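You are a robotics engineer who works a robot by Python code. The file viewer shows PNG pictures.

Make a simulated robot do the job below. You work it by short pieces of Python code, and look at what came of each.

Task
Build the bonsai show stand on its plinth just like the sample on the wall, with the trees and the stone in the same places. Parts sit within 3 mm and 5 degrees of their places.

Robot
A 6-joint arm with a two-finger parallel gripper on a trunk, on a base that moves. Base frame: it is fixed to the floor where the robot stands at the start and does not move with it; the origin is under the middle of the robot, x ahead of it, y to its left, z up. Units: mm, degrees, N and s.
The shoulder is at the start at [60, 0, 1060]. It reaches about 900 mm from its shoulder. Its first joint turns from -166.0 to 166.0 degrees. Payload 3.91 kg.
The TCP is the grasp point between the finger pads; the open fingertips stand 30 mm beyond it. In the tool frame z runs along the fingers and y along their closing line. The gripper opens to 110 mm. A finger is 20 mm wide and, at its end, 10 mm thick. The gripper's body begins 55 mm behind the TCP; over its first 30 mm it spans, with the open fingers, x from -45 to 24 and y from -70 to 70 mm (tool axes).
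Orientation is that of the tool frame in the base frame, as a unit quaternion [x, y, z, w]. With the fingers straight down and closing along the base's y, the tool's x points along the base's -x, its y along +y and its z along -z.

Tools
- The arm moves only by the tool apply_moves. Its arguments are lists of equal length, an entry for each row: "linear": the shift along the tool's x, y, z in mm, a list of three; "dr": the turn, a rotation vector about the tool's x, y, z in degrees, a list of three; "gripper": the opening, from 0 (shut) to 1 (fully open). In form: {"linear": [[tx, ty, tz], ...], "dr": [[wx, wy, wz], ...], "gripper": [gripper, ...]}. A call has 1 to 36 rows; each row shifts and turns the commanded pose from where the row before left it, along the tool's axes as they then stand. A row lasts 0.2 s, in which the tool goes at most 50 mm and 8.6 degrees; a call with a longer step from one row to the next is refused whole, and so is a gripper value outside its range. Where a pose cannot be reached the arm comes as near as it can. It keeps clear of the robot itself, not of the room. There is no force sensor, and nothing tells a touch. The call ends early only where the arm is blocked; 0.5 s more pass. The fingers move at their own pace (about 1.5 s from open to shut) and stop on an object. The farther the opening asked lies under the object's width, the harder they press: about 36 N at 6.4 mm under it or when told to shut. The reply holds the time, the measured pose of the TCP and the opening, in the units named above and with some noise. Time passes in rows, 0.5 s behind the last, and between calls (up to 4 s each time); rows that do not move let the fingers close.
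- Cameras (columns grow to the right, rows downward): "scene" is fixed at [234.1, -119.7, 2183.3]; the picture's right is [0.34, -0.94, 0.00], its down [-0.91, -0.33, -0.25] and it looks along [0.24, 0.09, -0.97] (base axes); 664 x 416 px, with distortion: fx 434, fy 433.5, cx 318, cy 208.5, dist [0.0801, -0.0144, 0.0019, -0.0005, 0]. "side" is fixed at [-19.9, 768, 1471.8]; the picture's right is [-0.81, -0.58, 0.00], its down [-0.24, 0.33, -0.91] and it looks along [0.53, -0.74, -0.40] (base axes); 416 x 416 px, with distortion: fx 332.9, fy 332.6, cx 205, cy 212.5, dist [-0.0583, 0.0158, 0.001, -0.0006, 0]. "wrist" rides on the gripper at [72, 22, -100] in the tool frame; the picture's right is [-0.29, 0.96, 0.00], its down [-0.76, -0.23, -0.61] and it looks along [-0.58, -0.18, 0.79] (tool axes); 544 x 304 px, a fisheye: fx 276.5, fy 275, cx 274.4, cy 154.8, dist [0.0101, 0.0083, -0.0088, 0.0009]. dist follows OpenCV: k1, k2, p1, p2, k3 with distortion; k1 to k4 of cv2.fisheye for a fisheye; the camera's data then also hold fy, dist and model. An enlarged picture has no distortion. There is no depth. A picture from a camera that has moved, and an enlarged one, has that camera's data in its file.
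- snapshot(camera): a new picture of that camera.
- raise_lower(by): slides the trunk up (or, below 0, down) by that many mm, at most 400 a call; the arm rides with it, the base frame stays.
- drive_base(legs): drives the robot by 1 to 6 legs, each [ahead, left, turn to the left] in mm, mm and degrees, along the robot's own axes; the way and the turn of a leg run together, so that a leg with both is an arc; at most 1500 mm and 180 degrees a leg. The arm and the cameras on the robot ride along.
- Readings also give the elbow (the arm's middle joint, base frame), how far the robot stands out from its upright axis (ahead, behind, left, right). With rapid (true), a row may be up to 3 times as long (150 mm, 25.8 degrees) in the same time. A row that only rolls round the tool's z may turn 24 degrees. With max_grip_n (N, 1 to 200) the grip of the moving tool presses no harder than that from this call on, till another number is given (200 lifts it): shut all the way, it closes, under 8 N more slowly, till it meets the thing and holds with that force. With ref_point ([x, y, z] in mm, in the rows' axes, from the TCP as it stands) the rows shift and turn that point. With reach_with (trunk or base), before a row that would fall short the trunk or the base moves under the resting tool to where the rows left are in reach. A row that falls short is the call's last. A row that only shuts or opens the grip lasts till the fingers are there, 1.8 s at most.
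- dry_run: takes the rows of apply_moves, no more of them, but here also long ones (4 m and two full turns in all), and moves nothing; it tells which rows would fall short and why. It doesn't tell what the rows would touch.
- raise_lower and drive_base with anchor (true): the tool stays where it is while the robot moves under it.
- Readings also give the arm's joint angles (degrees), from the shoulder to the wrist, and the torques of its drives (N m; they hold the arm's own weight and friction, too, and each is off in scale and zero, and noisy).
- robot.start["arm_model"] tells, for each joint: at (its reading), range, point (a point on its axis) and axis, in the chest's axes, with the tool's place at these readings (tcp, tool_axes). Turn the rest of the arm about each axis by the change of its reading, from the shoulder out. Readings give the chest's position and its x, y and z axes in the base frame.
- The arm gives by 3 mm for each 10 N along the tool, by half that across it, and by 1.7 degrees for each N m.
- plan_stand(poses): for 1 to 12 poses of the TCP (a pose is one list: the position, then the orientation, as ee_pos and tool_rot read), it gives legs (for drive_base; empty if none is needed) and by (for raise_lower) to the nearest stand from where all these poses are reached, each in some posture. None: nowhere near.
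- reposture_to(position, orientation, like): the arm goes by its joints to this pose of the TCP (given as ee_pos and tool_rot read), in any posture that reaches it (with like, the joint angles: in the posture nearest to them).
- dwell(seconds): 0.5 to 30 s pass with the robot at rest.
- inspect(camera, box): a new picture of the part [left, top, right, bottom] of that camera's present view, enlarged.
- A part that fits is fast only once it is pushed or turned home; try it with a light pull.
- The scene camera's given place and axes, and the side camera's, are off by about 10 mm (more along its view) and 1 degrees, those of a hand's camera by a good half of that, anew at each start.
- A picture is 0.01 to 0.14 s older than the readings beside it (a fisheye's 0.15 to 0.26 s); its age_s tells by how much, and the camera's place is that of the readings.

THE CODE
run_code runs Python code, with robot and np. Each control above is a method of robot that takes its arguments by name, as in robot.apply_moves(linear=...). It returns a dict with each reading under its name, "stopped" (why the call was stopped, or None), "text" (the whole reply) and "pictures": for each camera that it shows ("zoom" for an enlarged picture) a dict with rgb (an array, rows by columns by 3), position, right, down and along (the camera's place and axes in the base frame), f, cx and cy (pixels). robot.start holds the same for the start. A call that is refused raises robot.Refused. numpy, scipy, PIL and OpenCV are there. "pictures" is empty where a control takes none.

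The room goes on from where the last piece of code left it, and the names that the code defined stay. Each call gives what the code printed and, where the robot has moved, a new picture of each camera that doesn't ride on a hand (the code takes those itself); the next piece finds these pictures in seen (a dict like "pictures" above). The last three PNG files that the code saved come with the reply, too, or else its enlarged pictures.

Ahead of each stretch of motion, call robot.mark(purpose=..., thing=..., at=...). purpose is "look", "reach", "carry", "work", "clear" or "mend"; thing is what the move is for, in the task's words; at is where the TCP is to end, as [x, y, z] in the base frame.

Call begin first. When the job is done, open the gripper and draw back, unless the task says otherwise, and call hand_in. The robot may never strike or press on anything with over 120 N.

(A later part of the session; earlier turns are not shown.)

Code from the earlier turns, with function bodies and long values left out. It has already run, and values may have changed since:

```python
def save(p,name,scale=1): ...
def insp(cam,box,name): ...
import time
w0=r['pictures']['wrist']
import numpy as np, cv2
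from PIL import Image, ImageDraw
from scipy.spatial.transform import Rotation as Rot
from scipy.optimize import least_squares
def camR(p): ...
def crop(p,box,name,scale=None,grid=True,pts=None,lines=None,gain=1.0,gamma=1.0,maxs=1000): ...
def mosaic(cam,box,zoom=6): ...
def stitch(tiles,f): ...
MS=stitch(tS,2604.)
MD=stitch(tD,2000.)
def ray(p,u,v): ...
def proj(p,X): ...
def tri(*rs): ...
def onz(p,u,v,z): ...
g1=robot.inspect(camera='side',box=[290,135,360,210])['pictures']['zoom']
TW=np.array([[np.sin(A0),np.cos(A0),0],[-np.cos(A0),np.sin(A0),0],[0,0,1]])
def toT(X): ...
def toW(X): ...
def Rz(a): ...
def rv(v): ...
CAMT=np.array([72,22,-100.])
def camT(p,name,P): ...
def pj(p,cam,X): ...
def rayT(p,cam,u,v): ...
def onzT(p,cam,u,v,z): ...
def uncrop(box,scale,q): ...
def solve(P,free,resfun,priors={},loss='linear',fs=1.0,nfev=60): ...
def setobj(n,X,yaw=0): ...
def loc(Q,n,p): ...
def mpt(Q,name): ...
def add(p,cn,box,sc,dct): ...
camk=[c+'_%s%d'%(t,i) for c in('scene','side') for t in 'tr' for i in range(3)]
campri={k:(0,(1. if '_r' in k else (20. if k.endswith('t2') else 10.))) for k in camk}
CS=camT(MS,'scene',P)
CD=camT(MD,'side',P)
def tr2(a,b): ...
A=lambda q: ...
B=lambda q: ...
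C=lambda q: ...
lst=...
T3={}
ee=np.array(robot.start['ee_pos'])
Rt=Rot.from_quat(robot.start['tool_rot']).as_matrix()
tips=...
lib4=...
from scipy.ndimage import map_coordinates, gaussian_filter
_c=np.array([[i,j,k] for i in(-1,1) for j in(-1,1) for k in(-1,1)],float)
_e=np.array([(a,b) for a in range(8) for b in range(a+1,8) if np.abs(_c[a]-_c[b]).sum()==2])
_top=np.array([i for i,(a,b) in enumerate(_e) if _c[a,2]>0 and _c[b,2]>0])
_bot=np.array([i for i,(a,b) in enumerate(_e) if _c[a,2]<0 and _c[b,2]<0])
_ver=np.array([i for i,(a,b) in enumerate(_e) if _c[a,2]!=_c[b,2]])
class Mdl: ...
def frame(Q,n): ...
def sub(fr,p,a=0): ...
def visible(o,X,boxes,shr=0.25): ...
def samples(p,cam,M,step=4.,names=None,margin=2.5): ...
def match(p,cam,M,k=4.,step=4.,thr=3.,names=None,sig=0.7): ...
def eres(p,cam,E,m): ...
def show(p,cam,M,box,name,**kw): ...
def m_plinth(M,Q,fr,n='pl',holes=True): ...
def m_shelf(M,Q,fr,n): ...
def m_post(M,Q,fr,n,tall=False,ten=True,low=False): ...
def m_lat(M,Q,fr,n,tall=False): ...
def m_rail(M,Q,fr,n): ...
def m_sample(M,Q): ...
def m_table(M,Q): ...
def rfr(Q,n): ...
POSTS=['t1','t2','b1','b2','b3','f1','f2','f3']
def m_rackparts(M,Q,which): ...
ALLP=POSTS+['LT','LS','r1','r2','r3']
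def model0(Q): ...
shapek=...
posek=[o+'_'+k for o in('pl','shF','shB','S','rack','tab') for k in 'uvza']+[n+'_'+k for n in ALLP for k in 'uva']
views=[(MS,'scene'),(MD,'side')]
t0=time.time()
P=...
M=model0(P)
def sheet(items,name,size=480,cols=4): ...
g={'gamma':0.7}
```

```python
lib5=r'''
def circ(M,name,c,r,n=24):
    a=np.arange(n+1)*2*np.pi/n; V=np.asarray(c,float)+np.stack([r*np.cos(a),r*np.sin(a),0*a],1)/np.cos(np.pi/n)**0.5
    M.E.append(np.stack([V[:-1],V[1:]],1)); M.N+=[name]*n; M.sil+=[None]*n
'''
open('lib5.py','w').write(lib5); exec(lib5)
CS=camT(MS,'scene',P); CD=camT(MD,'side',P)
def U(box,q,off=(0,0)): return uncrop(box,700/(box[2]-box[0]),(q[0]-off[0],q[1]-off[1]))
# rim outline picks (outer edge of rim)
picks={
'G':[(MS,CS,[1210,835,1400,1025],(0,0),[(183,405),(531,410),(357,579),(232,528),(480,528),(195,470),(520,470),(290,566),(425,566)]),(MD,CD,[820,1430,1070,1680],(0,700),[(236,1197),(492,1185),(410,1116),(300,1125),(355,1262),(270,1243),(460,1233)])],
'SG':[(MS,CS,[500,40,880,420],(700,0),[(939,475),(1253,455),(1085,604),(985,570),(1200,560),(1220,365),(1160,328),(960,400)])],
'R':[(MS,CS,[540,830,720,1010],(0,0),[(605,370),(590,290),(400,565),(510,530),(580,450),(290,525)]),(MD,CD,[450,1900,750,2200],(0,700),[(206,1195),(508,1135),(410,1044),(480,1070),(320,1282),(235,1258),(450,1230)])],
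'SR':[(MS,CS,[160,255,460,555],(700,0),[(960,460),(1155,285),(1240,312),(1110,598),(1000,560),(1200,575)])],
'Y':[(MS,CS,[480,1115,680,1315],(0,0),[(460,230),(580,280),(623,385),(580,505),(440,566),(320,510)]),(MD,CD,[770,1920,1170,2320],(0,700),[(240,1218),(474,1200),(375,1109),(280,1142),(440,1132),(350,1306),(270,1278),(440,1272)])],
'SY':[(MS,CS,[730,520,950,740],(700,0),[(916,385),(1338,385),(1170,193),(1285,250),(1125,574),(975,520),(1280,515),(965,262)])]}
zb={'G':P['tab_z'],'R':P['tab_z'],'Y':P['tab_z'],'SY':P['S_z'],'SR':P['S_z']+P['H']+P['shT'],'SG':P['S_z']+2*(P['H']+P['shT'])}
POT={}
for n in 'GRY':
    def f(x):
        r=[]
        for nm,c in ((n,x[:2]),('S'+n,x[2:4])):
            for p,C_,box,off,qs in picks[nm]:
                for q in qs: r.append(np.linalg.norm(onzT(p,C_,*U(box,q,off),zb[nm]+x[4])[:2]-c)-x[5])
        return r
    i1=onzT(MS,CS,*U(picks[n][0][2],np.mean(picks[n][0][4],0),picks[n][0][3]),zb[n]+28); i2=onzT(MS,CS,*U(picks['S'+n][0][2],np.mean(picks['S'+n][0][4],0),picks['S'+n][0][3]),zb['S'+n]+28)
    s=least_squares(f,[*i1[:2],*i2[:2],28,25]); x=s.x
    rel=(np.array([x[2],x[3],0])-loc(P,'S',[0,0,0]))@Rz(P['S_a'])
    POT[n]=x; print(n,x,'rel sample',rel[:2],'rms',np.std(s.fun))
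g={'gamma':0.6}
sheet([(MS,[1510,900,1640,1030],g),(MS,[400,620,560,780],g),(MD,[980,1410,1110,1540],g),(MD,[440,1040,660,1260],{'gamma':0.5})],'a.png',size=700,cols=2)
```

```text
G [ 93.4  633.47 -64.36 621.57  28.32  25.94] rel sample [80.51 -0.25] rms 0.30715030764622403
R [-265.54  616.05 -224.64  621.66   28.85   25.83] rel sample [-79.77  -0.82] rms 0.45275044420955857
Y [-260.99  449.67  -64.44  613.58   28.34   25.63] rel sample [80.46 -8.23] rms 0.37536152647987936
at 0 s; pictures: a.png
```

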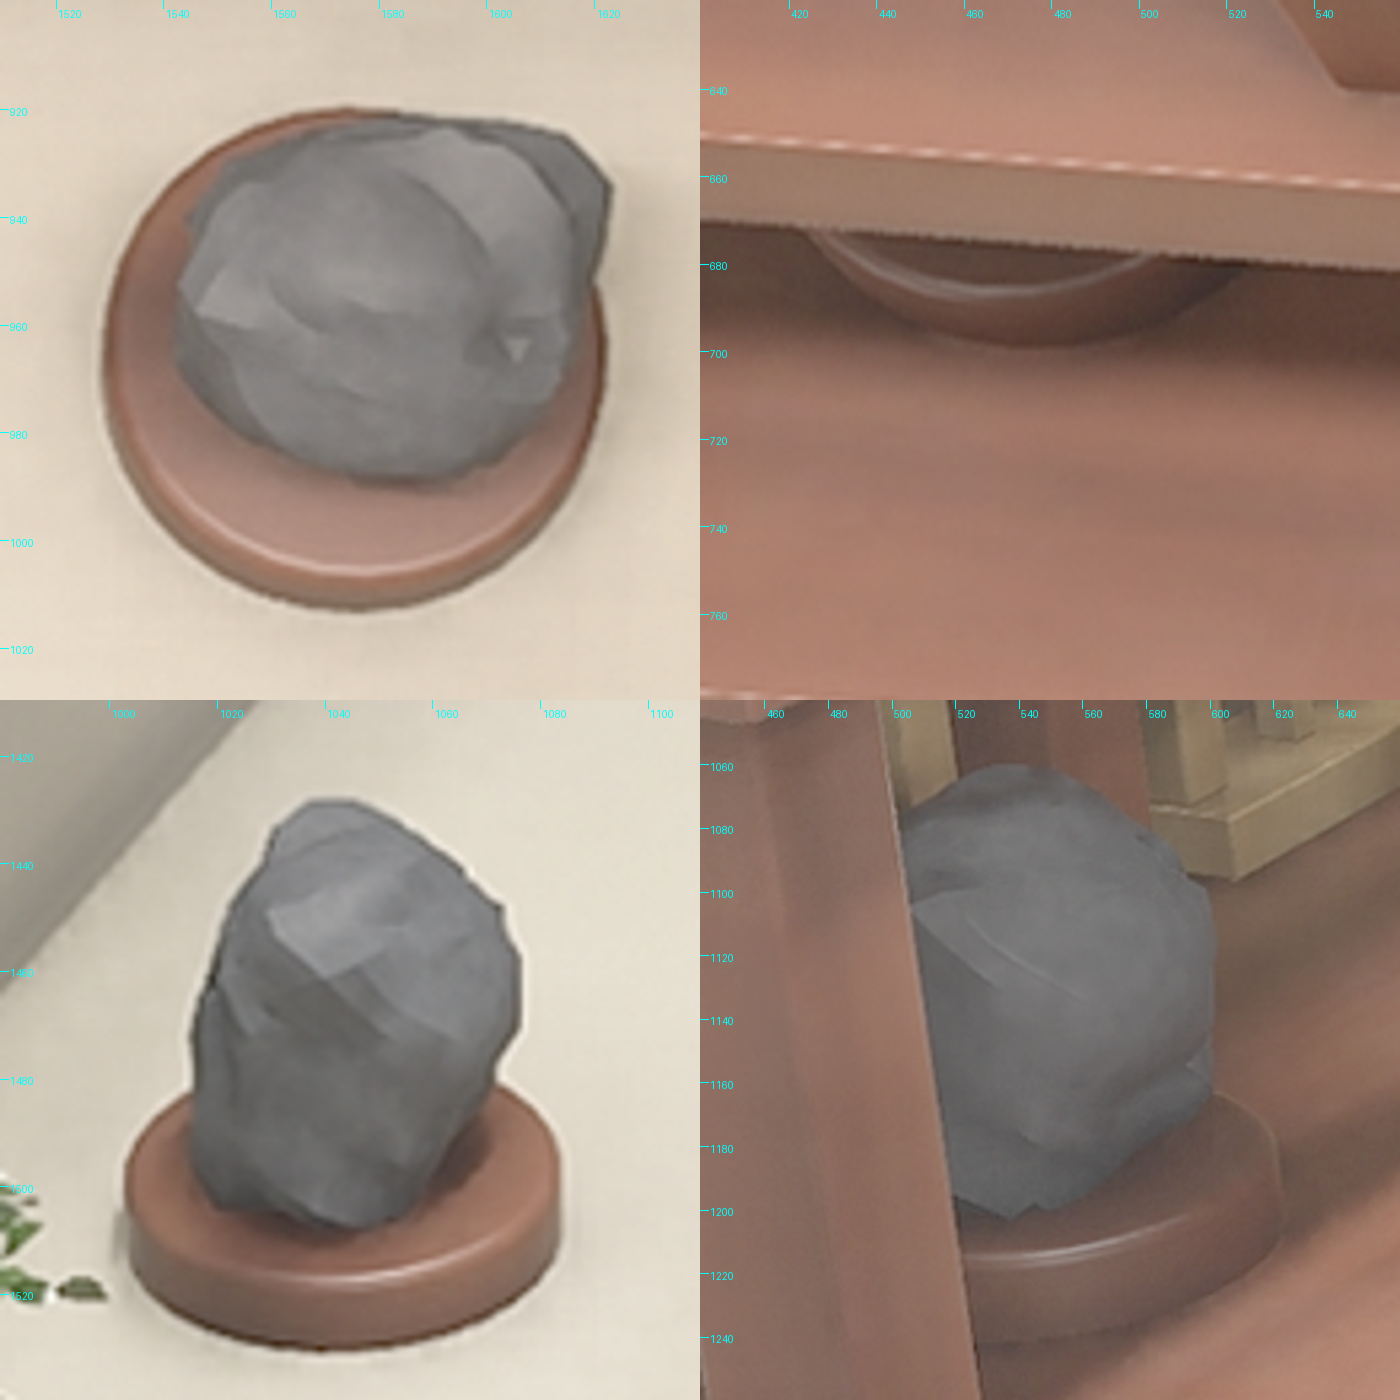

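```python
def fitc(pts):
    pts=np.array(pts)[:,:2]; s=least_squares(lambda x:np.linalg.norm(pts-x[:2],axis=1)-x[2],[*pts.mean(0),25]); return s.x
st=[onzT(MS,CS,*U([1510,900,1640,1030],q),P['tab_z']+0.5) for q in [(104,380),(160,525),(260,593),(357,612),(460,592),(560,515)]]+[onzT(MD,CD,*U([980,1410,1110,1540],q,(0,700)),P['tab_z']+0.5) for q in [(140,1280),(220,1335),(330,1351),(450,1332),(540,1280)]]
ST=fitc(st); print('stone',ST)
st=[onzT(MS,CS,*U([400,620,560,780],q,(700,0)),P['S_z']+0.5) for q in [(900,315),(960,340),(1030,348),(1120,335),(1200,300)]]+[onzT(MD,CD,*U([440,1040,660,1260],q,(700,700)),P['S_z']+0.5) for q in [(985,1343),(1100,1332),(1200,1298),(1265,1250)]]
st=np.array(st); s=least_squares(lambda x:np.linalg.norm(st[:,:2]-x,axis=1)-ST[2],st.mean(0)[:2]+[15,15]); print('S stone',(np.r_[s.x,0]-loc(P,'S',[0,0,0]))@Rz(P['S_a']),s.fun)
for nm,a,b in [('top',(340,260),(340,840-700)),('nose',(200,305),(320,975-700)),('far',(590,170),(300,815-700))]:
    print(nm,tri(rayT(MS,CS,*U([1510,900,1640,1030],a)),rayT(MD,CD,*U([980,1410,1110,1540],b))))
def rect(p,C_,c,z,half=28,n=420,rot=0):
    a=np.linspace(-half,half,n); uu,vv=np.meshgrid(a,-a)
    X=np.stack([uu,vv,0*uu],-1)@Rz(rot).T+[c[0],c[1],z]; q=pj(p,C_,X).astype(np.float32)
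    im=cv2.remap(np.asarray(p['rgb']),q[...,0],q[...,1],cv2.INTER_CUBIC)
    return im
rows=[]
for n in 'GRY':
    x=POT[n]; ims=[rect(MS,CS,x[:2],zb[n]+30.5),rect(MD,CD,x[:2],zb[n]+30.5),rect(MS,CS,x[2:4],zb['S'+n]+30.5)]
    ims=[np.clip((i.astype(float)/np.percentile(i[140:380,100:320,1],75))*170,0,255).astype(np.uint8) for i in ims]
    rows.append(np.hstack(ims))
Image.fromarray(np.vstack(rows)).save('a.png')
```

```text
stone [241.59 640.78  25.9 ]
S stone [  -80.72    -8.16 -1195.24] [-0.27  0.03  0.08  0.2   0.36 -0.08  0.55 -0.11 -0.61]
top (array([236.25, 635.69, 841.99]), np.float64(1.829455253051551))
nose (array([223.11, 632.99, 832.03]), np.float64(1.5954447073795093))
far (array([261.26, 651.92, 828.04]), np.float64(2.107412376804449))
at 0 s; pictures: a.png
```

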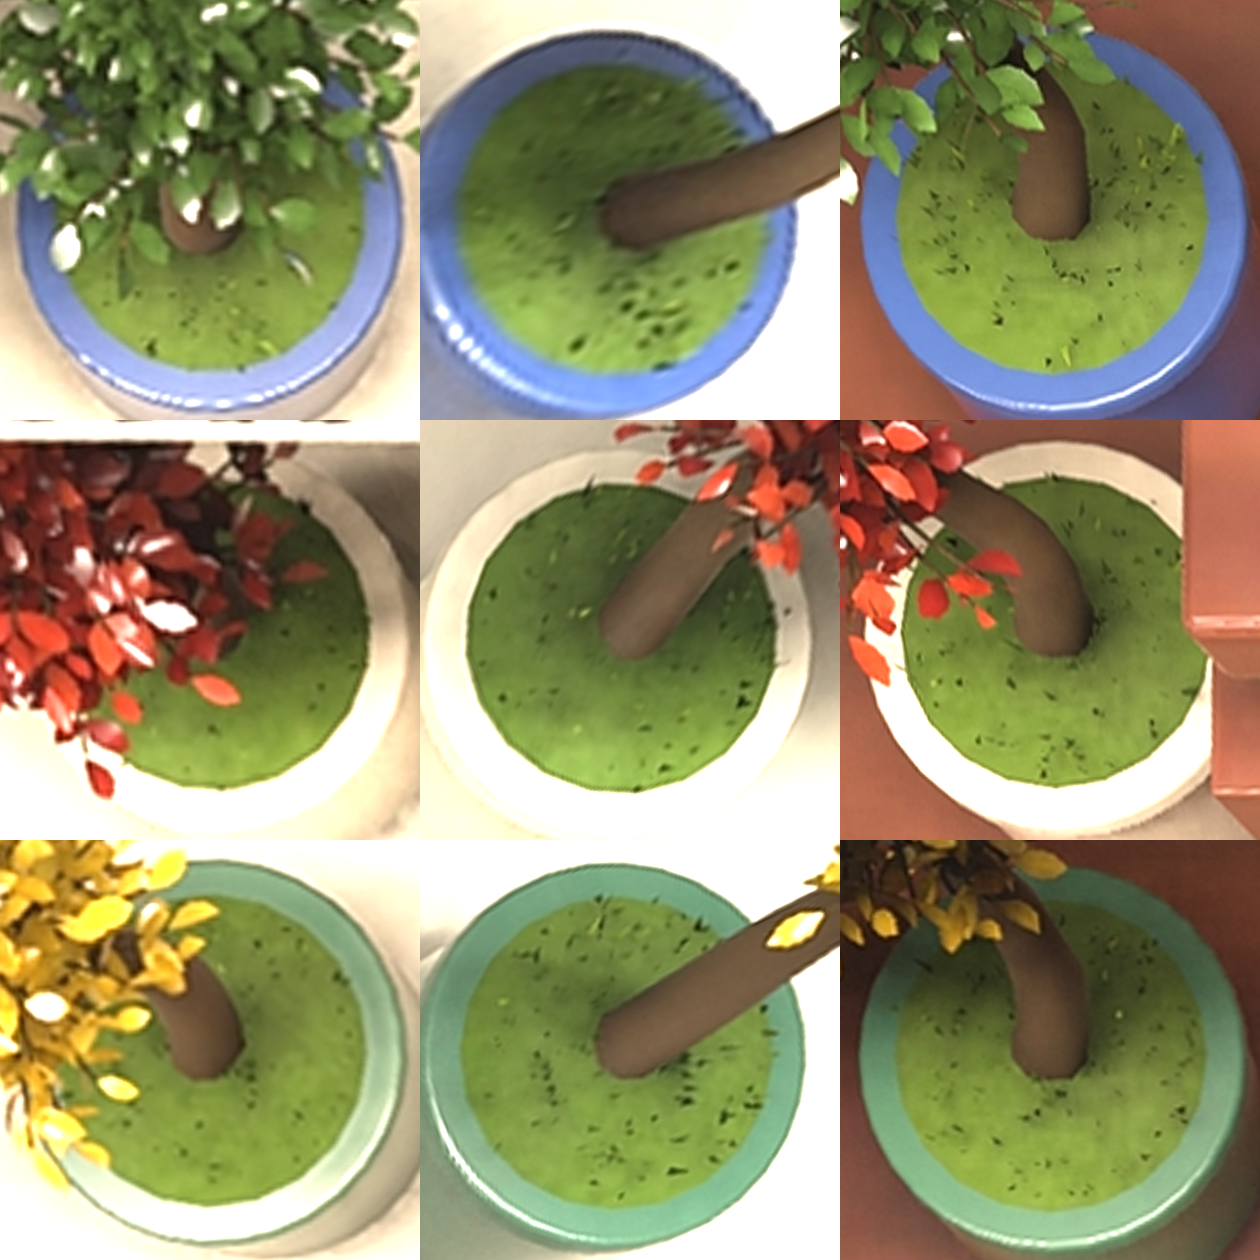

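```python
def polar(p,C_,c,z):
    rr=np.arange(6,20,0.15); aa=np.radians(np.arange(0,360,1.))
    X=np.stack([c[0]+rr[:,None]*np.cos(aa),c[1]+rr[:,None]*np.sin(aa),z+0*rr[:,None]*aa],-1); q=pj(p,C_,X).astype(np.float32)
    im=cv2.remap(np.asarray(p['rgb']),q[...,0],q[...,1],cv2.INTER_CUBIC).astype(float)+3
    hsv=cv2.cvtColor(gaussian_filter(im,(4,4,0),mode='wrap').astype(np.uint8),cv2.COLOR_RGB2HSV)
    m=((hsv[...,0]>30)&(hsv[...,0]<48)&(hsv[...,1]>90)).astype(float)
    m=(gaussian_filter(m,(4,4),mode=('nearest','wrap'))>0.95).astype(float)
    L=np.log(im[...,1]); d=gaussian_filter(L,(2.5,2),mode=('nearest','wrap'))-gaussian_filter(L,(9,7),mode=('nearest','wrap'))
    return np.clip(d,-0.15,0.15)*m,m
for n in 'GRY':
    x=POT[n]
    for nm,p,C_ in(('scene',MS,CS),('side',MD,CD)):
        best=[]
        for h in (28.5,29.5,30.5,31.5,32.5):
            b,mb=polar(MS,CS,x[2:4],zb['S'+n]+h); a,ma=polar(p,C_,x[:2],zb[n]+h)
            cc=np.array([(a*np.roll(b,s,1)).sum()/np.sqrt(((a**2)*np.roll(mb,s,1)).sum()*(np.roll(b,s,1)**2*ma).sum()+1e-9) for s in range(360)])
            best.append((h,int((cc.argmax()+180)%360-180),round(cc.max(),2)))
        print(n,nm,best)
```

```text
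G scene [(28.5, 14, np.float64(0.15)), (29.5, 15, np.float64(0.15)), (30.5, 17, np.float64(0.13)), (31.5, -70, np.float64(0.14)), (32.5, -112, np.float64(0.15))]
G side [(28.5, -91, np.float64(0.12)), (29.5, -94, np.float64(0.22)), (30.5, -96, np.float64(0.34)), (31.5, -97, np.float64(0.38)), (32.5, -98, np.float64(0.24))]
R scene [(28.5, 173, np.float64(0.3)), (29.5, -47, np.float64(0.23)), (30.5, 80, np.float64(0.27)), (31.5, -173, np.float64(0.4)), (32.5, -172, np.float64(0.49))]
R side [(28.5, 126, np.float64(0.14)), (29.5, 96, np.float64(0.15)), (30.5, 88, np.float64(0.11)), (31.5, 80, np.float64(0.19)), (32.5, -170, np.float64(0.15))]
Y scene [(28.5, 55, np.float64(0.39)), (29.5, 54, np.float64(0.46)), (30.5, 54, np.float64(0.52)), (31.5, 53, np.float64(0.52)), (32.5, 53, np.float64(0.48))]
Y side [(28.5, 119, np.float64(0.12)), (29.5, -138, np.float64(0.11)), (30.5, 55, np.float64(0.26)), (31.5, 55, np.float64(0.29)), (32.5, 12, np.float64(0.15))]
at 0 s; pictures: none, as the robot has not moved
```

```python
def curve3(ptsD,ptsS):
    # ptsD: side-view picks; ptsS: polyline in scene view
    out=[]
    S=np.array(ptsS); S=np.concatenate([np.linspace(S[i],S[i+1],30) for i in range(len(S)-1)])
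    for q in ptsD:
        r=rayT(MD,CD,*q); c=[tri(r,rayT(MS,CS,*s)) for s in S]; j=np.argmin([e for _,e in c]); out.append(np.r_[c[j][0],c[j][1]])
    return np.array(out)
bG=[490,60,910,480]; bGs=[500,40,880,420]; bR=[260,490,670,900]; bRs=[160,255,460,555]
cG=curve3([U(bG,q,(700,700)) for q in [(1068,1222),(1071,1170),(1069,1120),(1055,1070),(1036,1025),(1025,990)]],[U(bGs,q,(700,0)) for q in [(1095,455),(1100,420),(1098,385),(1080,350),(1040,300),(1000,250)]])
cR=curve3([U(bR,q,(700,700)) for q in [(1060,1205),(1067,1160),(1065,1110),(1052,1065),(1032,1025),(1012,990)]],[U(bRs,q,(700,0)) for q in [(1130,435),(1134,405),(1125,375),(1100,348),(1060,320),(1020,290)]])
oG=np.r_[POT['G'][2:4],zb['SG']]; oR=np.r_[POT['R'][2:4],zb['SR']]
tG,e=tri(rayT(MS,CS,*U(bGs,(925,85),(700,0))),rayT(MD,CD,*U(bG,(1022,760),(700,700)))); print('topG',tG-oG,e)
tR,e=tri(rayT(MS,CS,*U(bRs,(895,115),(700,0))),rayT(MD,CD,*U(bR,(995,755),(700,700)))); print('topR',tR-oR,e)
print(cG[:,:3]-oG,cG[:,3]); print(cR[:,:3]-oR,cR[:,3])
items=[]
for n,c,t,o,box,angs in(('G',cG,tG,oG,[820,1430,1070,1680],(-96,15,-50,-140)),('R',cR,tR,oR,[450,1900,750,2200],(80,-172,-47,126))):
    for a in angs:
        X=(np.vstack([c[:,:3],t])-o)@Rz(a).T+np.r_[POT[n][:2],zb[n]]
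        items.append((MD,box,dict(pts=pj(MD,CD,X),gamma=0.8,grid=False)))
sheet(items,'a.png',size=400,cols=4)
```

```text
topG [ -0.42   1.25 122.98] 1.5409122095078625
topR [  1.04   1.95 112.54] 1.1994280821298757
[[ 1.14 -0.57 32.89]
 [ 4.41 -0.44 43.33]
 [ 5.97  0.01 53.38]
 [ 3.99  1.24 63.32]
 [ 0.73  2.8  72.01]
 [-1.39  3.5  78.79]] [0.01 0.03 0.03 0.08 0.06 0.03]
[[ 0.9   0.51 31.28]
 [ 4.47  0.37 39.05]
 [ 6.39  0.83 48.03]
 [ 4.89  1.07 56.58]
 [ 1.51  1.48 64.37]
 [-0.52  2.08 70.37]] [0.01 0.   0.04 0.01 0.03 1.07]
at 0 s; pictures: a.png
```

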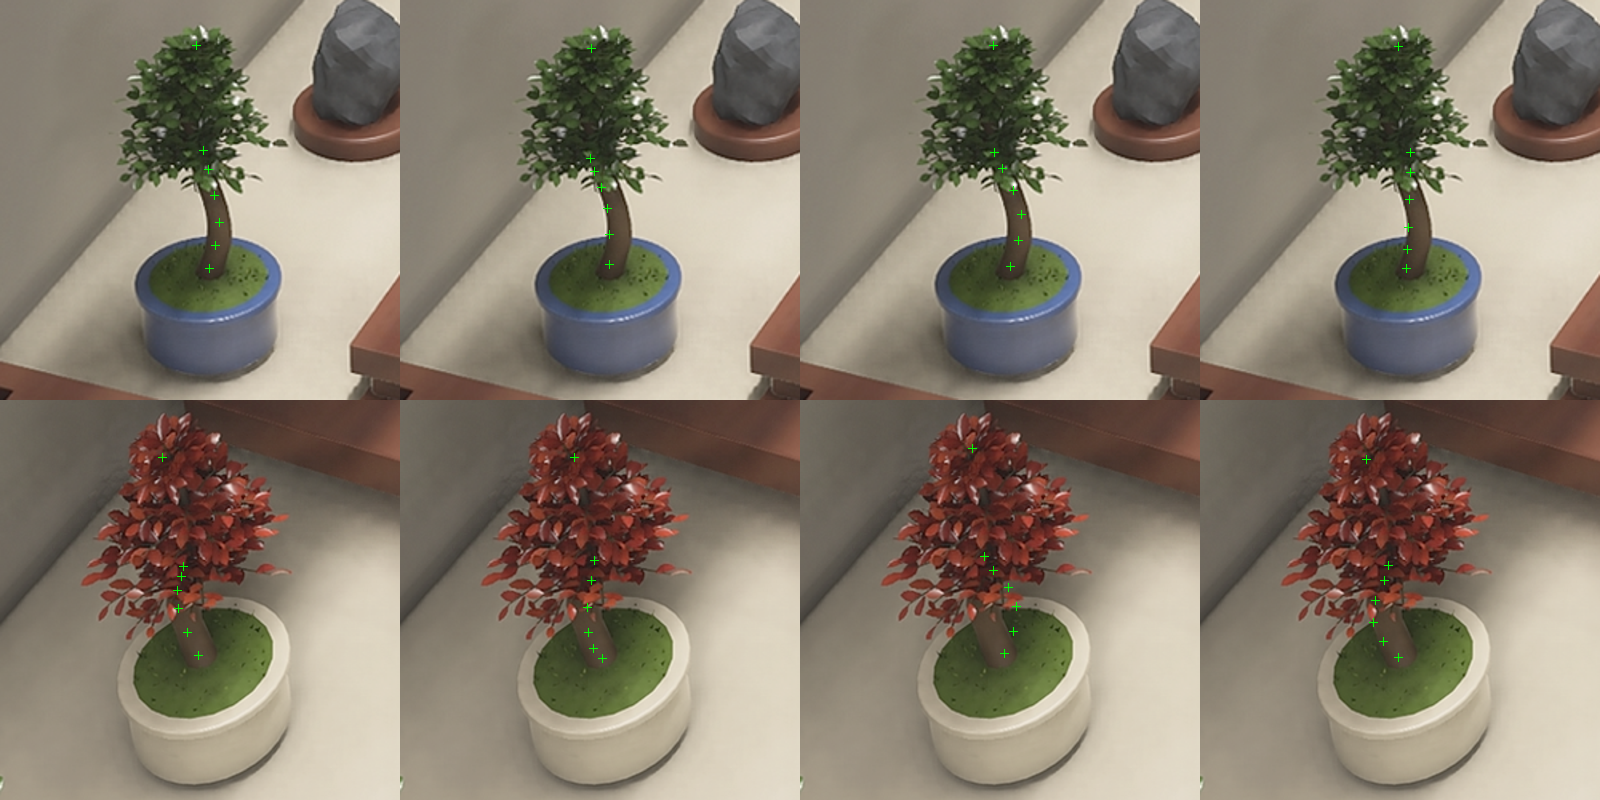

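```python
bT=[1510,900,1640,1030]; bTd=[980,1410,1110,1540]; bSd=[440,1040,660,1260]
oT=np.r_[ST[:2],P['tab_z']]; oS=loc(P,'S',[-80.5,-8,0])
for nm,qs,qd in [('nose',(183,293),(912,908)),('dimple',(518,348),(1197,1068))]:
    o1,d1=rayT(MS,CS,*U(bT,qs)); o2,d2=rayT(MD,CD,*U(bSd,qd,(700,700)))
    out=[]
    for a in range(-180,180,2):
        X,e=tri((o1-oT,d1),(Rz(a)@(o2-oS),Rz(a)@d2)); out.append((round(e,2),a,X))
    out=[o for o in out if 8<o[2][2]<62 and np.hypot(*o[2][:2])<28]
    print(nm,sorted(out,key=lambda x:x[0])[:5])
lib6=r'''
AM=robot.start['arm_model']; JI=[0,1,3,4,5,6]
_ax=np.array(AM['axis'],float)[JI]; _ax/=np.linalg.norm(_ax,axis=1)[:,None]; _pt=np.array(AM['point'],float)[JI]; _q0=np.array(AM['at'],float)[JI]; _rg=np.array(AM['range'],float)[JI]
_R0=np.array(AM['tool_axes'],float).T; _p0=np.array(AM['tcp'],float)
def fk(q,chest):
    """chest=(origin,R) in table frame; returns tcp, R, shoulder, elbow, wrist"""
    R=chest[1].copy(); t=chest[0].copy(); pts=[]
    for a,p,d in zip(_ax,_pt,np.asarray(q)-_q0):
        pts.append(R@p+t); Rj=rv(a*d); t=R@(p-Rj@p)+t; R=R@Rj
    return R@_p0+t,R@_R0,pts[1],pts[2],pts[4]
def rlog(R): return np.degrees(Rot.from_matrix(R).as_rotvec())
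def ik(p,R,chest,q):
    def f(x):
        a,B=fk(x,chest)[:2]; return np.r_[a-p,3*rlog(R.T@B)]
    s=least_squares(f,np.clip(q,_rg[:,0]+.01,_rg[:,1]-.01),bounds=(_rg[:,0],_rg[:,1]),max_nfev=40); return s.x,np.abs(s.fun).max()
def toolR(az,pitch=90,roll=0):
    """tool z at azimuth az (from +u), pitch below the horizon; roll 0: closing line level, camera on the upper/far side"""
    a,p=np.radians(az),np.radians(pitch)
    z=np.array([np.cos(a)*np.cos(p),np.sin(a)*np.cos(p),-np.sin(p)]); x=np.array([np.cos(a)*np.sin(p),np.sin(a)*np.sin(p),np.cos(p)])
    return np.stack([x,np.cross(z,x),z],1)@Rz(roll)
def gboxes(g):
    B=[('rail',[0,0,-77],[48,106,44]),('motor',[-35,0,-86],[20,44,44]),('box',[-44,-12,-118],[22,30,44]),('neck',[0,0,-135],[72,72,70]),('cam',[79,24,-110],[40,40,42]),('wrist',[0,0,-205],[84,84,84])]
    for s in(-1,1): B+=[('tip',[0,s*(g/2+5),15],[20,10,30]),('fin',[0,s*(g/2+7.5),-21],[20,15,42]),('car',[0,s*(g/2+8),-48],[26,16,14])]
    return B
def boxpts(c,size,n=7.):
    ax=[np.linspace(-s/2,s/2,max(2,int(s/n)+1)) for s in size]
    G=np.stack(np.meshgrid(*ax,indexing='ij'),-1).reshape(-1,3); h=np.array(size)/2
    return G[(np.abs(np.abs(G)-h)<1e-6).any(1)]+c
def bdist(X,b):
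    c,R,h=b; d=np.abs((X-c)@R)-h
    return np.linalg.norm(np.maximum(d,0),axis=1)+np.minimum(d.max(1),0)
def pose_of(r):
    return toT(r['ee_pos']),TW.T@Rot.from_quat(r['tool_rot']).as_matrix()
def chest_of(r): return toT(r['chest position']),TW.T@np.array(r['chest axes'],float).T
def slerp(A,B,t): return A@rv(rlog(A.T@B)*t)
def W(p=None,R=None,g=None,r=0,v=235,hold=0): return dict(p=p,R=R,g=g,r=r,v=v,hold=hold)
def traj(p0,R0,g0,wps,acc=600.):
    K=50/8.6; out=[]; cur=dict(p=np.array(p0,float),R=R0,g=g0,r=0); seg=[cur]
    def mix(a,b,t): return (a[0]+(b[0]-a[0])*t,slerp(a[1],b[1],t))
    def dist(a,b): return max(np.linalg.norm(a[0]-b[0]),K*np.linalg.norm(rlog(a[1].T@b[1])))
    def flush(seg):
        N=[(s['p'],s['R']) for s in seg]; L=[dist(N[i],N[i+1]) for i in range(len(N)-1)]
        D=[N[0]+(seg[1]['g'],seg[1]['v'])]
        rr=[0]+[min(seg[i]['r'],L[i-1]*(0.5 if i>1 else 0.9),L[i]*(0.5 if i<len(L)-1 else 0.9)) for i in range(1,len(N)-1)]+[0]
        for i in range(len(L)):
            if L[i]<1e-6: continue
            t0,t1=rr[i]/L[i],1-rr[i+1]/L[i]; n=max(3,int(L[i]*(t1-t0)/3))
            for t in np.linspace(t0,t1,n+1)[1:]: D.append(mix(N[i],N[i+1],t)+(seg[i+1]['g'],seg[i+1]['v']))
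            if rr[i+1]>0:
                a=mix(N[i],N[i+1],t1); c=mix(N[i+1],N[i+2],rr[i+1]/L[i+1])
                for t in np.linspace(0,1,13)[1:]: D.append(mix(mix(a,N[i+1],t),mix(N[i+1],c,t),t)+(seg[i+1 if t<.5 else i+2]['g'],seg[i+1 if t<.5 else i+2]['v']))
        if len(D)==1: return [(N[-1][0],N[-1][1],seg[-1]['g'])]
        ds=np.array([dist(D[i],D[i+1]) for i in range(len(D)-1)]); v=np.array([d[3] for d in D],float); v[0]=min(v[0],30); v[-1]=min(v[-1],15)
        for i in range(1,len(v)): v[i]=min(v[i],np.sqrt(v[i-1]**2+2*acc*ds[i-1]))
        for i in range(len(v)-2,-1,-1): v[i]=min(v[i],np.sqrt(v[i+1]**2+2*acc*ds[i]))
        T=np.r_[0,np.cumsum(2*ds/(v[1:]+v[:-1])+1e-9)]; n=max(1,int(np.ceil(T[-1]/0.2-0.05))); res=[]
        for t in np.linspace(0,T[-1],n+1)[1:]:
            j=min(max(np.searchsorted(T,t),1),len(T)-1); m=mix(D[j-1],D[j],min(1,(t-T[j-1])/(T[j]-T[j-1]))); res.append((m[0],m[1],D[j][2]))
        return res
    for k,w in enumerate(wps):
        w=dict(w)
        for key in 'pRg':
            if w[key] is None: w[key]=cur[key]
        w['p']=np.array(w['p'],float); seg.append(w); cur=w
        if w['r']==0 or k==len(wps)-1:
            out+=flush(seg); out+=[out[-1]]*w['hold']; seg=[w]
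    return out
def rows_of(p,R,tr):
    lin=[];dr=[];gr=[]
    for q,B,g in tr:
        lin.append([float(x) for x in R.T@(q-p)]); dr.append([float(x) for x in rlog(R.T@B)]); gr.append(float(np.clip(g/110,0,1))); p,R=q,B
    return dict(linear=lin,dr=dr,gripper=gr)
'''
open('lib6.py','w').write(lib6); exec(lib6)
r0=robot.start; print(r0['tool_rot'],r0['ee_pos'])
ch=chest_of(r0); q=np.array(r0['joint angles'])[JI]; print(fk(q,ch)[0],pose_of(r0))
M=Mdl()
for n,c,s in gboxes(110): M.box(n,pose_of(r0),c,s,occ=False)
show(g1,camT(g1,'side',P),M,[0,0,416,416],'a.png',gamma=0.6,maxs=1200)
s0=robot.start['pictures']['scene']
for q in [(425,637),(510,650),(600,700),(365,765)]:
    x=cv2.undistortPoints(np.array([[[q[0]/2,q[1]/2]]],float),np.array([[434,0,318],[0,433.5,208.5],[0,0,1]]),np.array(s0['dist']))[0,0]
    print(onzT(MS,CS,x[0]*MS['f']+MS['cx'],x[1]*MS['f']+MS['cy'],880))
```

```text
nose [(np.float64(0.05), 128, array([-19.46,  -4.09,  34.29])), (np.float64(0.08), 6, array([-19.88,  -8.68,  48.32])), (np.float64(0.26), 126, array([-19.42,  -3.76,  34.27])), (np.float64(0.28), 4, array([-20.1 ,  -8.39,  48.32])), (np.float64(0.37), 130, array([-19.48,  -4.44,  34.32]))]
dimple [(np.float64(1.63), 44, array([17.01, -2.53, 18.87])), (np.float64(1.64), 42, array([17.01, -2.53, 18.66])), (np.float64(1.64), 46, array([17.01, -2.53, 19.09])), (np.float64(1.65), 40, array([17.03, -2.54, 18.44])), (np.float64(1.66), 48, array([17.03, -2.53, 19.3 ]))]
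[0.0, 1.0, 0.0, 0.0] [275.2, -287.0, 1094.9]
[ 350.73  187.28 1094.29] (array([ 351.09,  186.66, 1094.9 ]), array([[-0.27, -0.96,  0.  ],
       [-0.96,  0.27,  0.  ],
       [ 0.  ,  0.  , -1.  ]]))
[-118.67  192.98  880.  ]
[  3.14 183.38 880.  ]
[136. 126. 880.]
[-174.41   22.96  880.  ]
at 0 s; pictures: a.png
```

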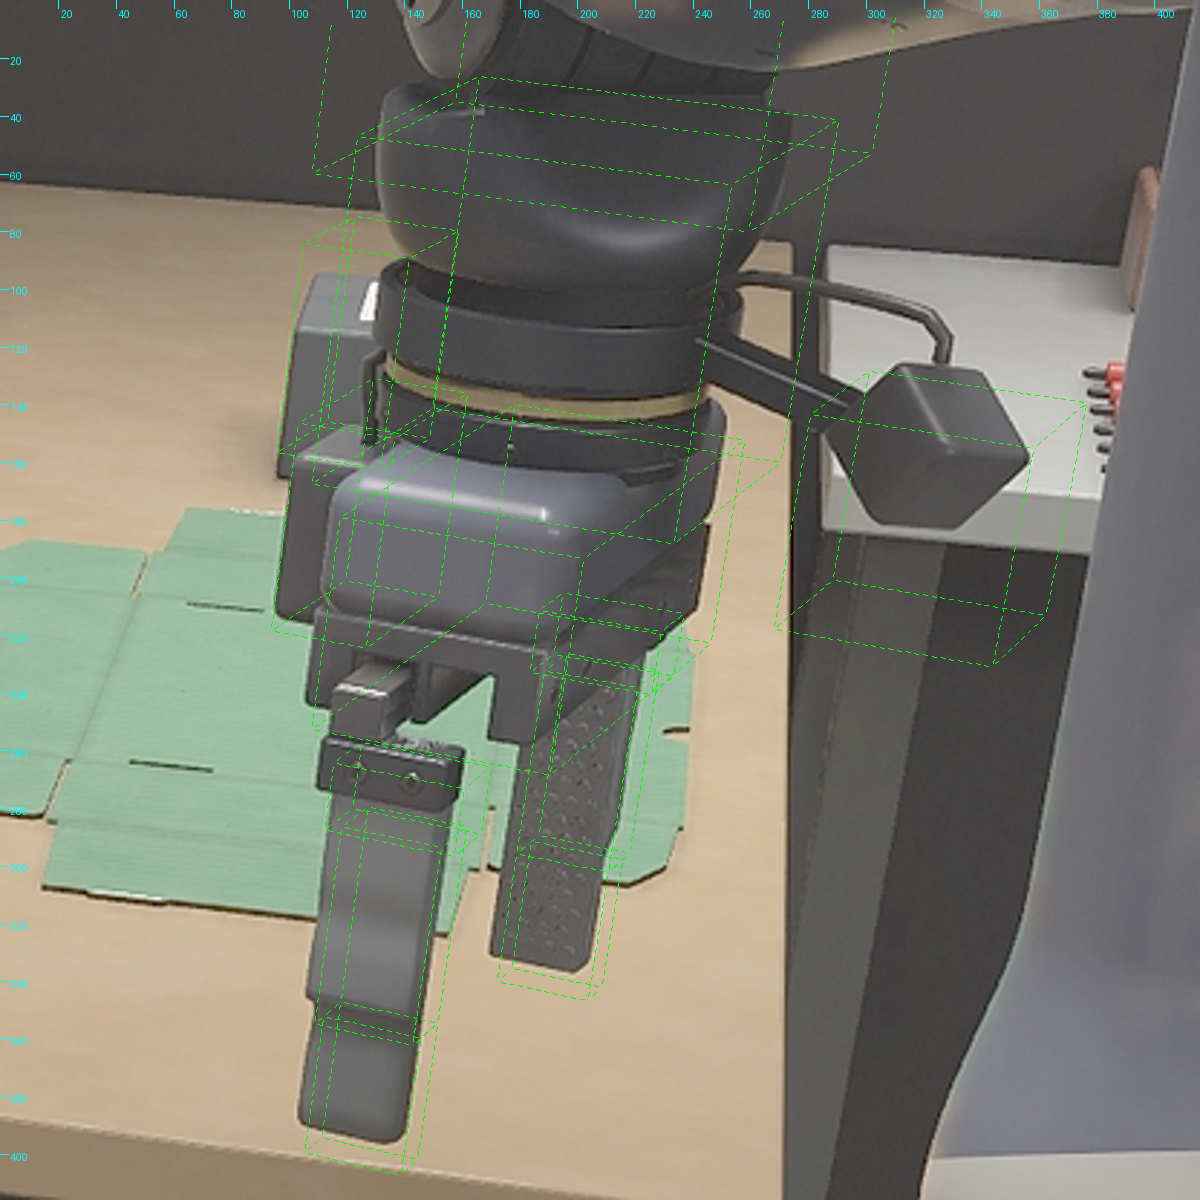

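```python
lib7=r'''
C0=np.array([400,500,850.])
def Gmat(Q): return rv([Q['G_rx'],Q['G_ry'],Q['G_a']]),np.array([Q['G_u'],Q['G_v'],Q['G_z']])
def T2V(Q,p,R=None):
    Rg,t=Gmat(Q); x=Rg@(np.asarray(p,float)-C0)+C0+t
    return x if R is None else (x,Rg@R)
def V2T(Q,p,R=None):
    Rg,t=Gmat(Q); x=Rg.T@(np.asarray(p,float)-C0-t)+C0
    return x if R is None else (x,Rg.T@R)
def toolV(Q,sh):
    p,R=T2V(Q,*sh['pose']); k=sh['id']
    if k+'_n0' in Q:
        p=p+np.array([Q[k+'_n%d'%i] for i in range(3)]); R=R@rv([Q[k+'_n%d'%i] for i in(3,4,5)])
    return p,R
def camV(Q,sh,v):
    p,c=v
    if c!='wrist': return camT(p,c,Q)
    tp,tR=toolV(Q,sh); R=tR@WR0
    return tp+tR@(CAMT+np.array([Q['wrist_t%d'%i] for i in range(3)])),R@rv([Q['wrist_r%d'%i] for i in range(3)])
def m_grip(M,Q,fr,g):
    for s in(-1,1):
        M.box('gf',fr,[0,s*(g/2+Q['fin0']+Q['finT']/2),(Q['finZ']+3)/2],[Q['finW'],Q['finT'],Q['finZ']-3],sil=True)
        n=len(M.N)
        for i,(a,b) in enumerate(_e):
            if _c[a,2]<0 and _c[b,2]<0: M.N[n-12+i]='x'
        M.box('gk',fr,[0,s*(g/2+7.5),-26],[20,15,58],None)
        M.box('gk',fr,[0,s*(g/2+8),-48],[26,16,14],None)
    M.box('gr',fr,[0,0,Q['railZ']-8],[Q['railX']*2,Q['railY']*2,16],'topver',sil=True)
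    for n,c,s in gboxes(g)[:6]:
        if n=='rail': M.box(n,fr,[0,0,-85],[46,104,28],None)
        elif n!='cam': M.box(n,fr,c,s,None)
'''
open('lib7.py','w').write(lib7); exec(lib7)
WR0=pose_of(r0)[1].T@(TW.T@camR(w0)); print(WR0.T)
d=np.array([0,0,0.]); 
al=np.array([-0.582,-0.178,0.7935]); 
for k in('u','v','z','a','rx','ry'): P['G_'+k]=0.
P.update(fin0=0.,finT=9.5,finW=19.6,finZ=30.,railZ=-55.,railX=24.,railY=53.)
P['G_z']=5.; P['G_v']=2.
sh0=dict(id='s0',pose=pose_of(r0),g=110.,views=[(g1,'side'),(w0,'wrist')])
# point picks for a first alignment
def U2(q): return np.array(q)*544/1400
wp={'pl:h:FL':(1218,251),'pl:h:BL':(1232,350),'pl:h:FR':(827,450),'pl:h:BR':(878,524),'shF:h:FR':(1311,152),'shF:h:BR':(1321,261),'shB:h:FR':(1322,322),'shB:h:BR':(1322,402),'rack:c:FL':(716,441),'pl:c:BR':(862,546),'pl:c:FL':(1238,212)}
fw=[([10,55,30],(963,231)),([-10,55,30],(972,305)),([10,-55,30],(452,372)),([-10,-55,30],(494,432)),([24,53,-55],(1199,478))]
fg=[([-10,65,30],(184,873)),([10,65,30],(318,903)),([-10,-55,30],(459,628)),([10,-55,30],(583,654)),([24,53,-55],(527,325)),([24,-53,-55],(755,133)),([-24,53,-55],(191,267))]
def res(Q):
    cw=camV(Q,sh0,(w0,'wrist')); tp,tR=toolV(Q,sh0); cs=camT(g1,'side',Q)
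    r=[(pj(w0,cw,mpt(Q,k))-uncrop([0,0],1400/544,q))/0.5 for k,q in wp.items()]
    r+=[(pj(w0,cw,tp+tR@np.array(x))-uncrop([0,0],1400/544,q))/(1.5 if x[2]>0 else 8) for x,q in fw]
    r+=[(pj(g1,cs,tp+tR@np.array(x))-uncrop([60,180],1000/240,q))/1. for x,q in fg]
    return np.concatenate(r)
wk=['wrist_%s%d'%(t,i) for t in'tr' for i in range(3)]; Gk=['G_u','G_v','G_z','G_a']
wpri={k:(0,6. if '_t' in k else 0.7) for k in wk}; Gpri={'G_u':(0,10),'G_v':(0,10),'G_z':(0,15),'G_a':(0,.7),'G_rx':(0,.05),'G_ry':(0,.05)}
P,sd=solve(P,wk+Gk,res,{**wpri,**Gpri})
print(res(P).reshape(-1,2).T)
for k in wk+Gk: print(k,round(P[k],2),round(sd[k],2),end=' | ')
M=model0(P); m_grip(M,P,toolV(P,sh0),110)
show(w0,camV(P,sh0,(w0,'wrist')),M,[100,0,544,304],'a.png',maxs=1500)
show(g1,camV(P,sh0,(g1,'side')),M,[60,180,300,416],'b.png',gamma=0.6)
```

```text
[[-0.29  0.96  0.  ]
 [-0.76 -0.23 -0.61]
 [-0.58 -0.18  0.79]]
[[ 0.17 -0.33 -0.92 -0.11  0.14 -0.17  0.31 -0.77  0.36 -1.    2.18 -0.75 -0.34  1.03  0.66 -0.65 -1.25  0.04 -1.39  0.31  1.55  1.77 -0.74]
 [-0.25 -1.02 -1.64 -1.05  0.78  0.03  0.68 -0.57  1.6   2.38 -0.97 -0.91  1.62 -1.23  0.44 -0.05  0.05  0.55 -0.1   0.22 -0.14  0.73 -1.66]]
wrist_t0 2.73 0.59 | wrist_t1 0.4 0.85 | wrist_t2 5.35 0.76 | wrist_r0 0.38 0.11 | wrist_r1 -0.02 0.26 | wrist_r2 0.81 0.16 | G_u -1.72 2.14 | G_v 3.05 0.3 | G_z 6.09 0.7 | G_a 0.37 0.19 |
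at 0 s; pictures: a.png, b.png
```

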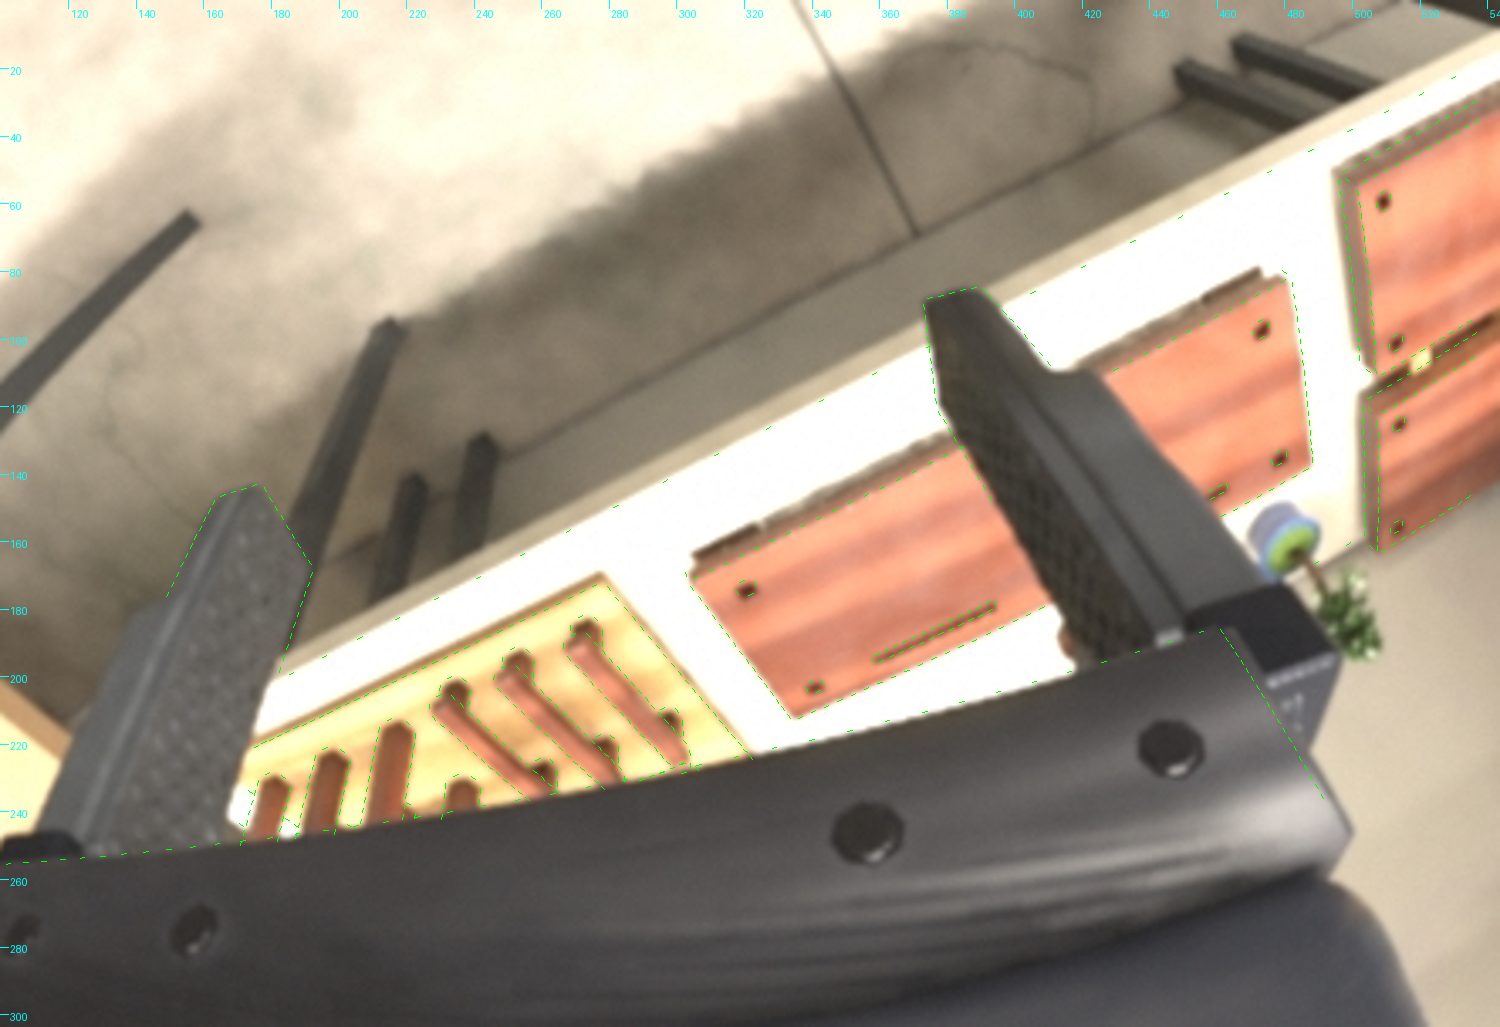

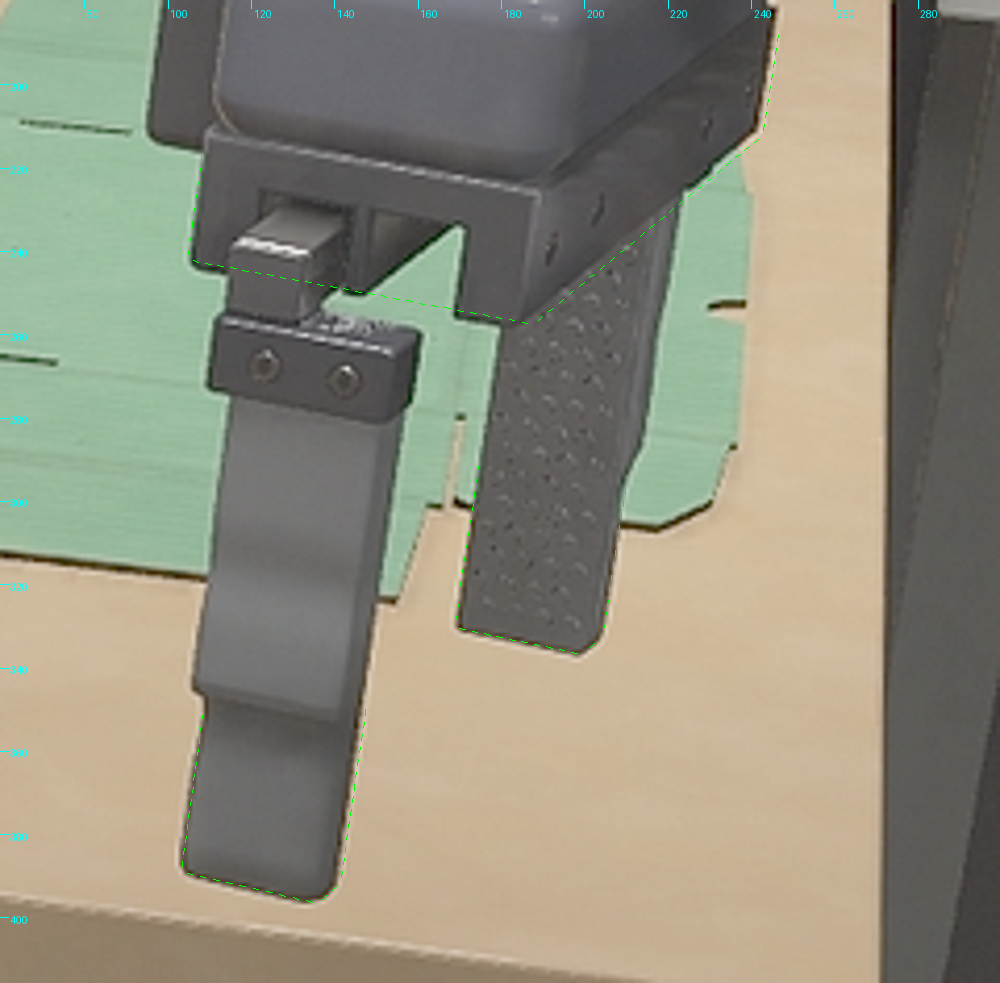

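```python
ch1=(np.array([434,10,1059.1]),chest_of(r0)[1]); q=np.array(r0['joint angles'])[JI]
for nm,p,R in [('t2',[786,596,1045],toolR(-90)),('f1',[666,447,890],toolR(-90)),('plBL',[96,547,900],toolR(-90)),('stone',[242,641,816],toolR(-90)),('LT',[581,657,1040],toolR(0)),('LT',[581,657,1040],toolR(180)),('shF',[-79,384,810],toolR(90,0,90)),('shF',[-79,384,810],toolR(90,0,-90)),('lo',[176,422,924],toolR(90,0,90)),('lo',[176,422,924],toolR(90,0,-90))]:
    qq,e=ik(np.array(p,float),R,ch1,q); print(nm,qq.round(0),round(e,2))
leg=toW([434,10,0]); print(leg)
robot.mark(purpose='reach',thing='posts in the rack',at=[float(x) for x in np.array(r0['ee_pos'])+leg])
r=robot.drive_base(legs=[[float(leg[0]),float(leg[1]),0]]); print(r['text']); print(r['pictures'].keys())
last=r
```

```text
t2 [ 17.  57.  33.   0.  90. -32.] 0.0
f1 [ 14.  41.  93.   0.  45. -30.] 0.0
plBL [-52.  60.  54.   0.  66.  36.] 0.0
stone [-36.  70.  49.   0.  61.  20.] 0.0
LT [  -3.   53.   42.    0.   85. -103.] 0.0
LT [-3. 53. 42.  0. 85. 77.] 0.0
shF [ -94.   89.   54.   80.  -83. -126.] 0.0
shF [-94.  89.  54.  80. -83.  54.] 0.0
lo [-77.  61. 112.  62. -87. -96.] 0.0
lo [-40.  64. 124. 164.  99. -93.] 120.45
[ 127.79 -414.88    0.  ]
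clock: 2.7
ee_pos: [403.5, -694.2, 1095.2]
tool_rot: [0.001, 1.0, 0.0, 0.0]
finger_gap: 110.0
joint angles: [53.0, 11.7, 0.0, 94.5, 0.0, 73.9, -53.0]
joint torques: [-0.12, -9.38, -0.24, -7.51, -0.18, -0.1, 0.07]
elbow: [210.8, -446.5, 1426.2]
trunk travel left (down, up): [-500.0, 90.0]
robot x, y, heading: [126.4, -408.3, -0.2]
stands out: [330.0, 296.0, 296.0, 356.0]
chest position: [126.9, -408.0, 1060.3]
chest axes: [[1.0, -0.0015, 0.0], [0.0015, 1.0, -0.0002], [0.0, 0.0002, 1.0]]
dict_keys([])
at 3 s; pictures: scene, side
```

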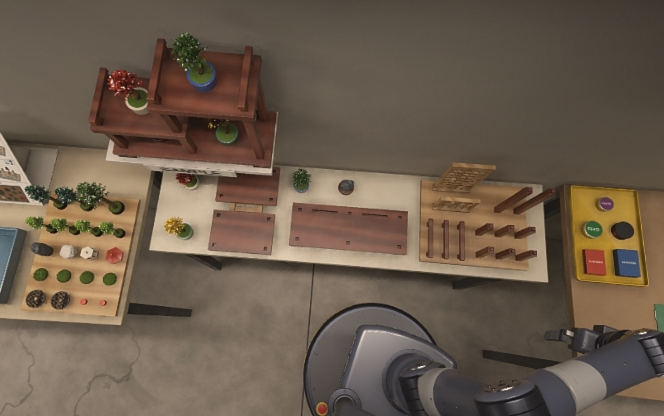

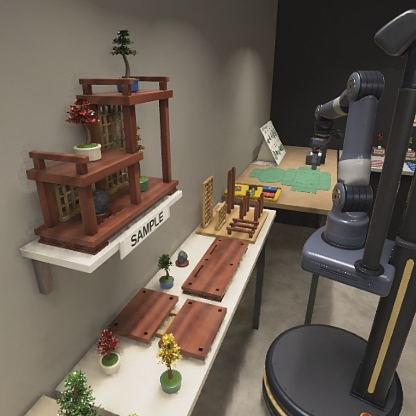

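```python
cw=camV(P,sh0,(w0,'wrist'))
for q in [(660,342),(800,265),(958,180),(1100,110)]: print(onzT(w0,cw,*uncrop([0,0],1400/544,q),P['G_z']))
CS=camT(MS,'scene',P); CD=camT(MD,'side',P)
# wall shelf corners
a=tri(rayT(MS,CS,*uncrop([40,30],1.25,(146,966))),rayT(MD,CD,*uncrop([40,740],1.25,(553,977)))); print(a)
print('shelf BL',onzT(MD,CD,*uncrop([40,740],1.25,(15,850)),a[0][2]),'BR',onzT(MS,CS,*uncrop([40,30],1.25,(1412,604)),a[0][2]),'FR',onzT(MS,CS,*uncrop([40,30],1.25,(1366,1062)),a[0][2]))
print('sign BL',tri(rayT(MS,CS,*uncrop([40,30],1.25,(461,1044))),rayT(MD,CD,*uncrop([40,740],1.25,(801,927)))),'BR',tri(rayT(MS,CS,*uncrop([40,30],1.25,(1103,1092))),rayT(MD,CD,*uncrop([40,740],1.25,(1162,604)))))
o,d=rayT(MD,CD,*uncrop([40,740],1.25,(553+8,1034))); print('under',o+d*(a[0][0]-o[0])/d[0])
r=robot.snapshot(camera='wrist'); w1=r['pictures']['wrist']; save(w1,'a.png',2)
crop(MD,[0,1300,700,2400],'b.png',gamma=0.6)
crop(MS,[2500,850,2950,1250],'c.png',gamma=0.5)
```

```text
[790.81 711.5    6.09]
[474.51 712.65   6.09]
[139.68 711.43   6.09]
[-170.93  716.49    6.09]
(array([-357.77,  545.4 , 1164.32]), np.float64(0.7978618282409058))
shelf BL [-356.54  708.29 1164.32] BR [  41.32  706.95 1164.32] FR [  42.39  543.2  1164.32]
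sign BL (array([-267.88,  540.3 , 1125.62]), np.float64(0.34922075007614933)) BR (array([ -49.49,  538.64, 1126.96]), np.float64(0.20531738000442562))
under [-357.77  544.93 1148.4 ]
at 3 s; pictures: a.png, b.png, c.png
```

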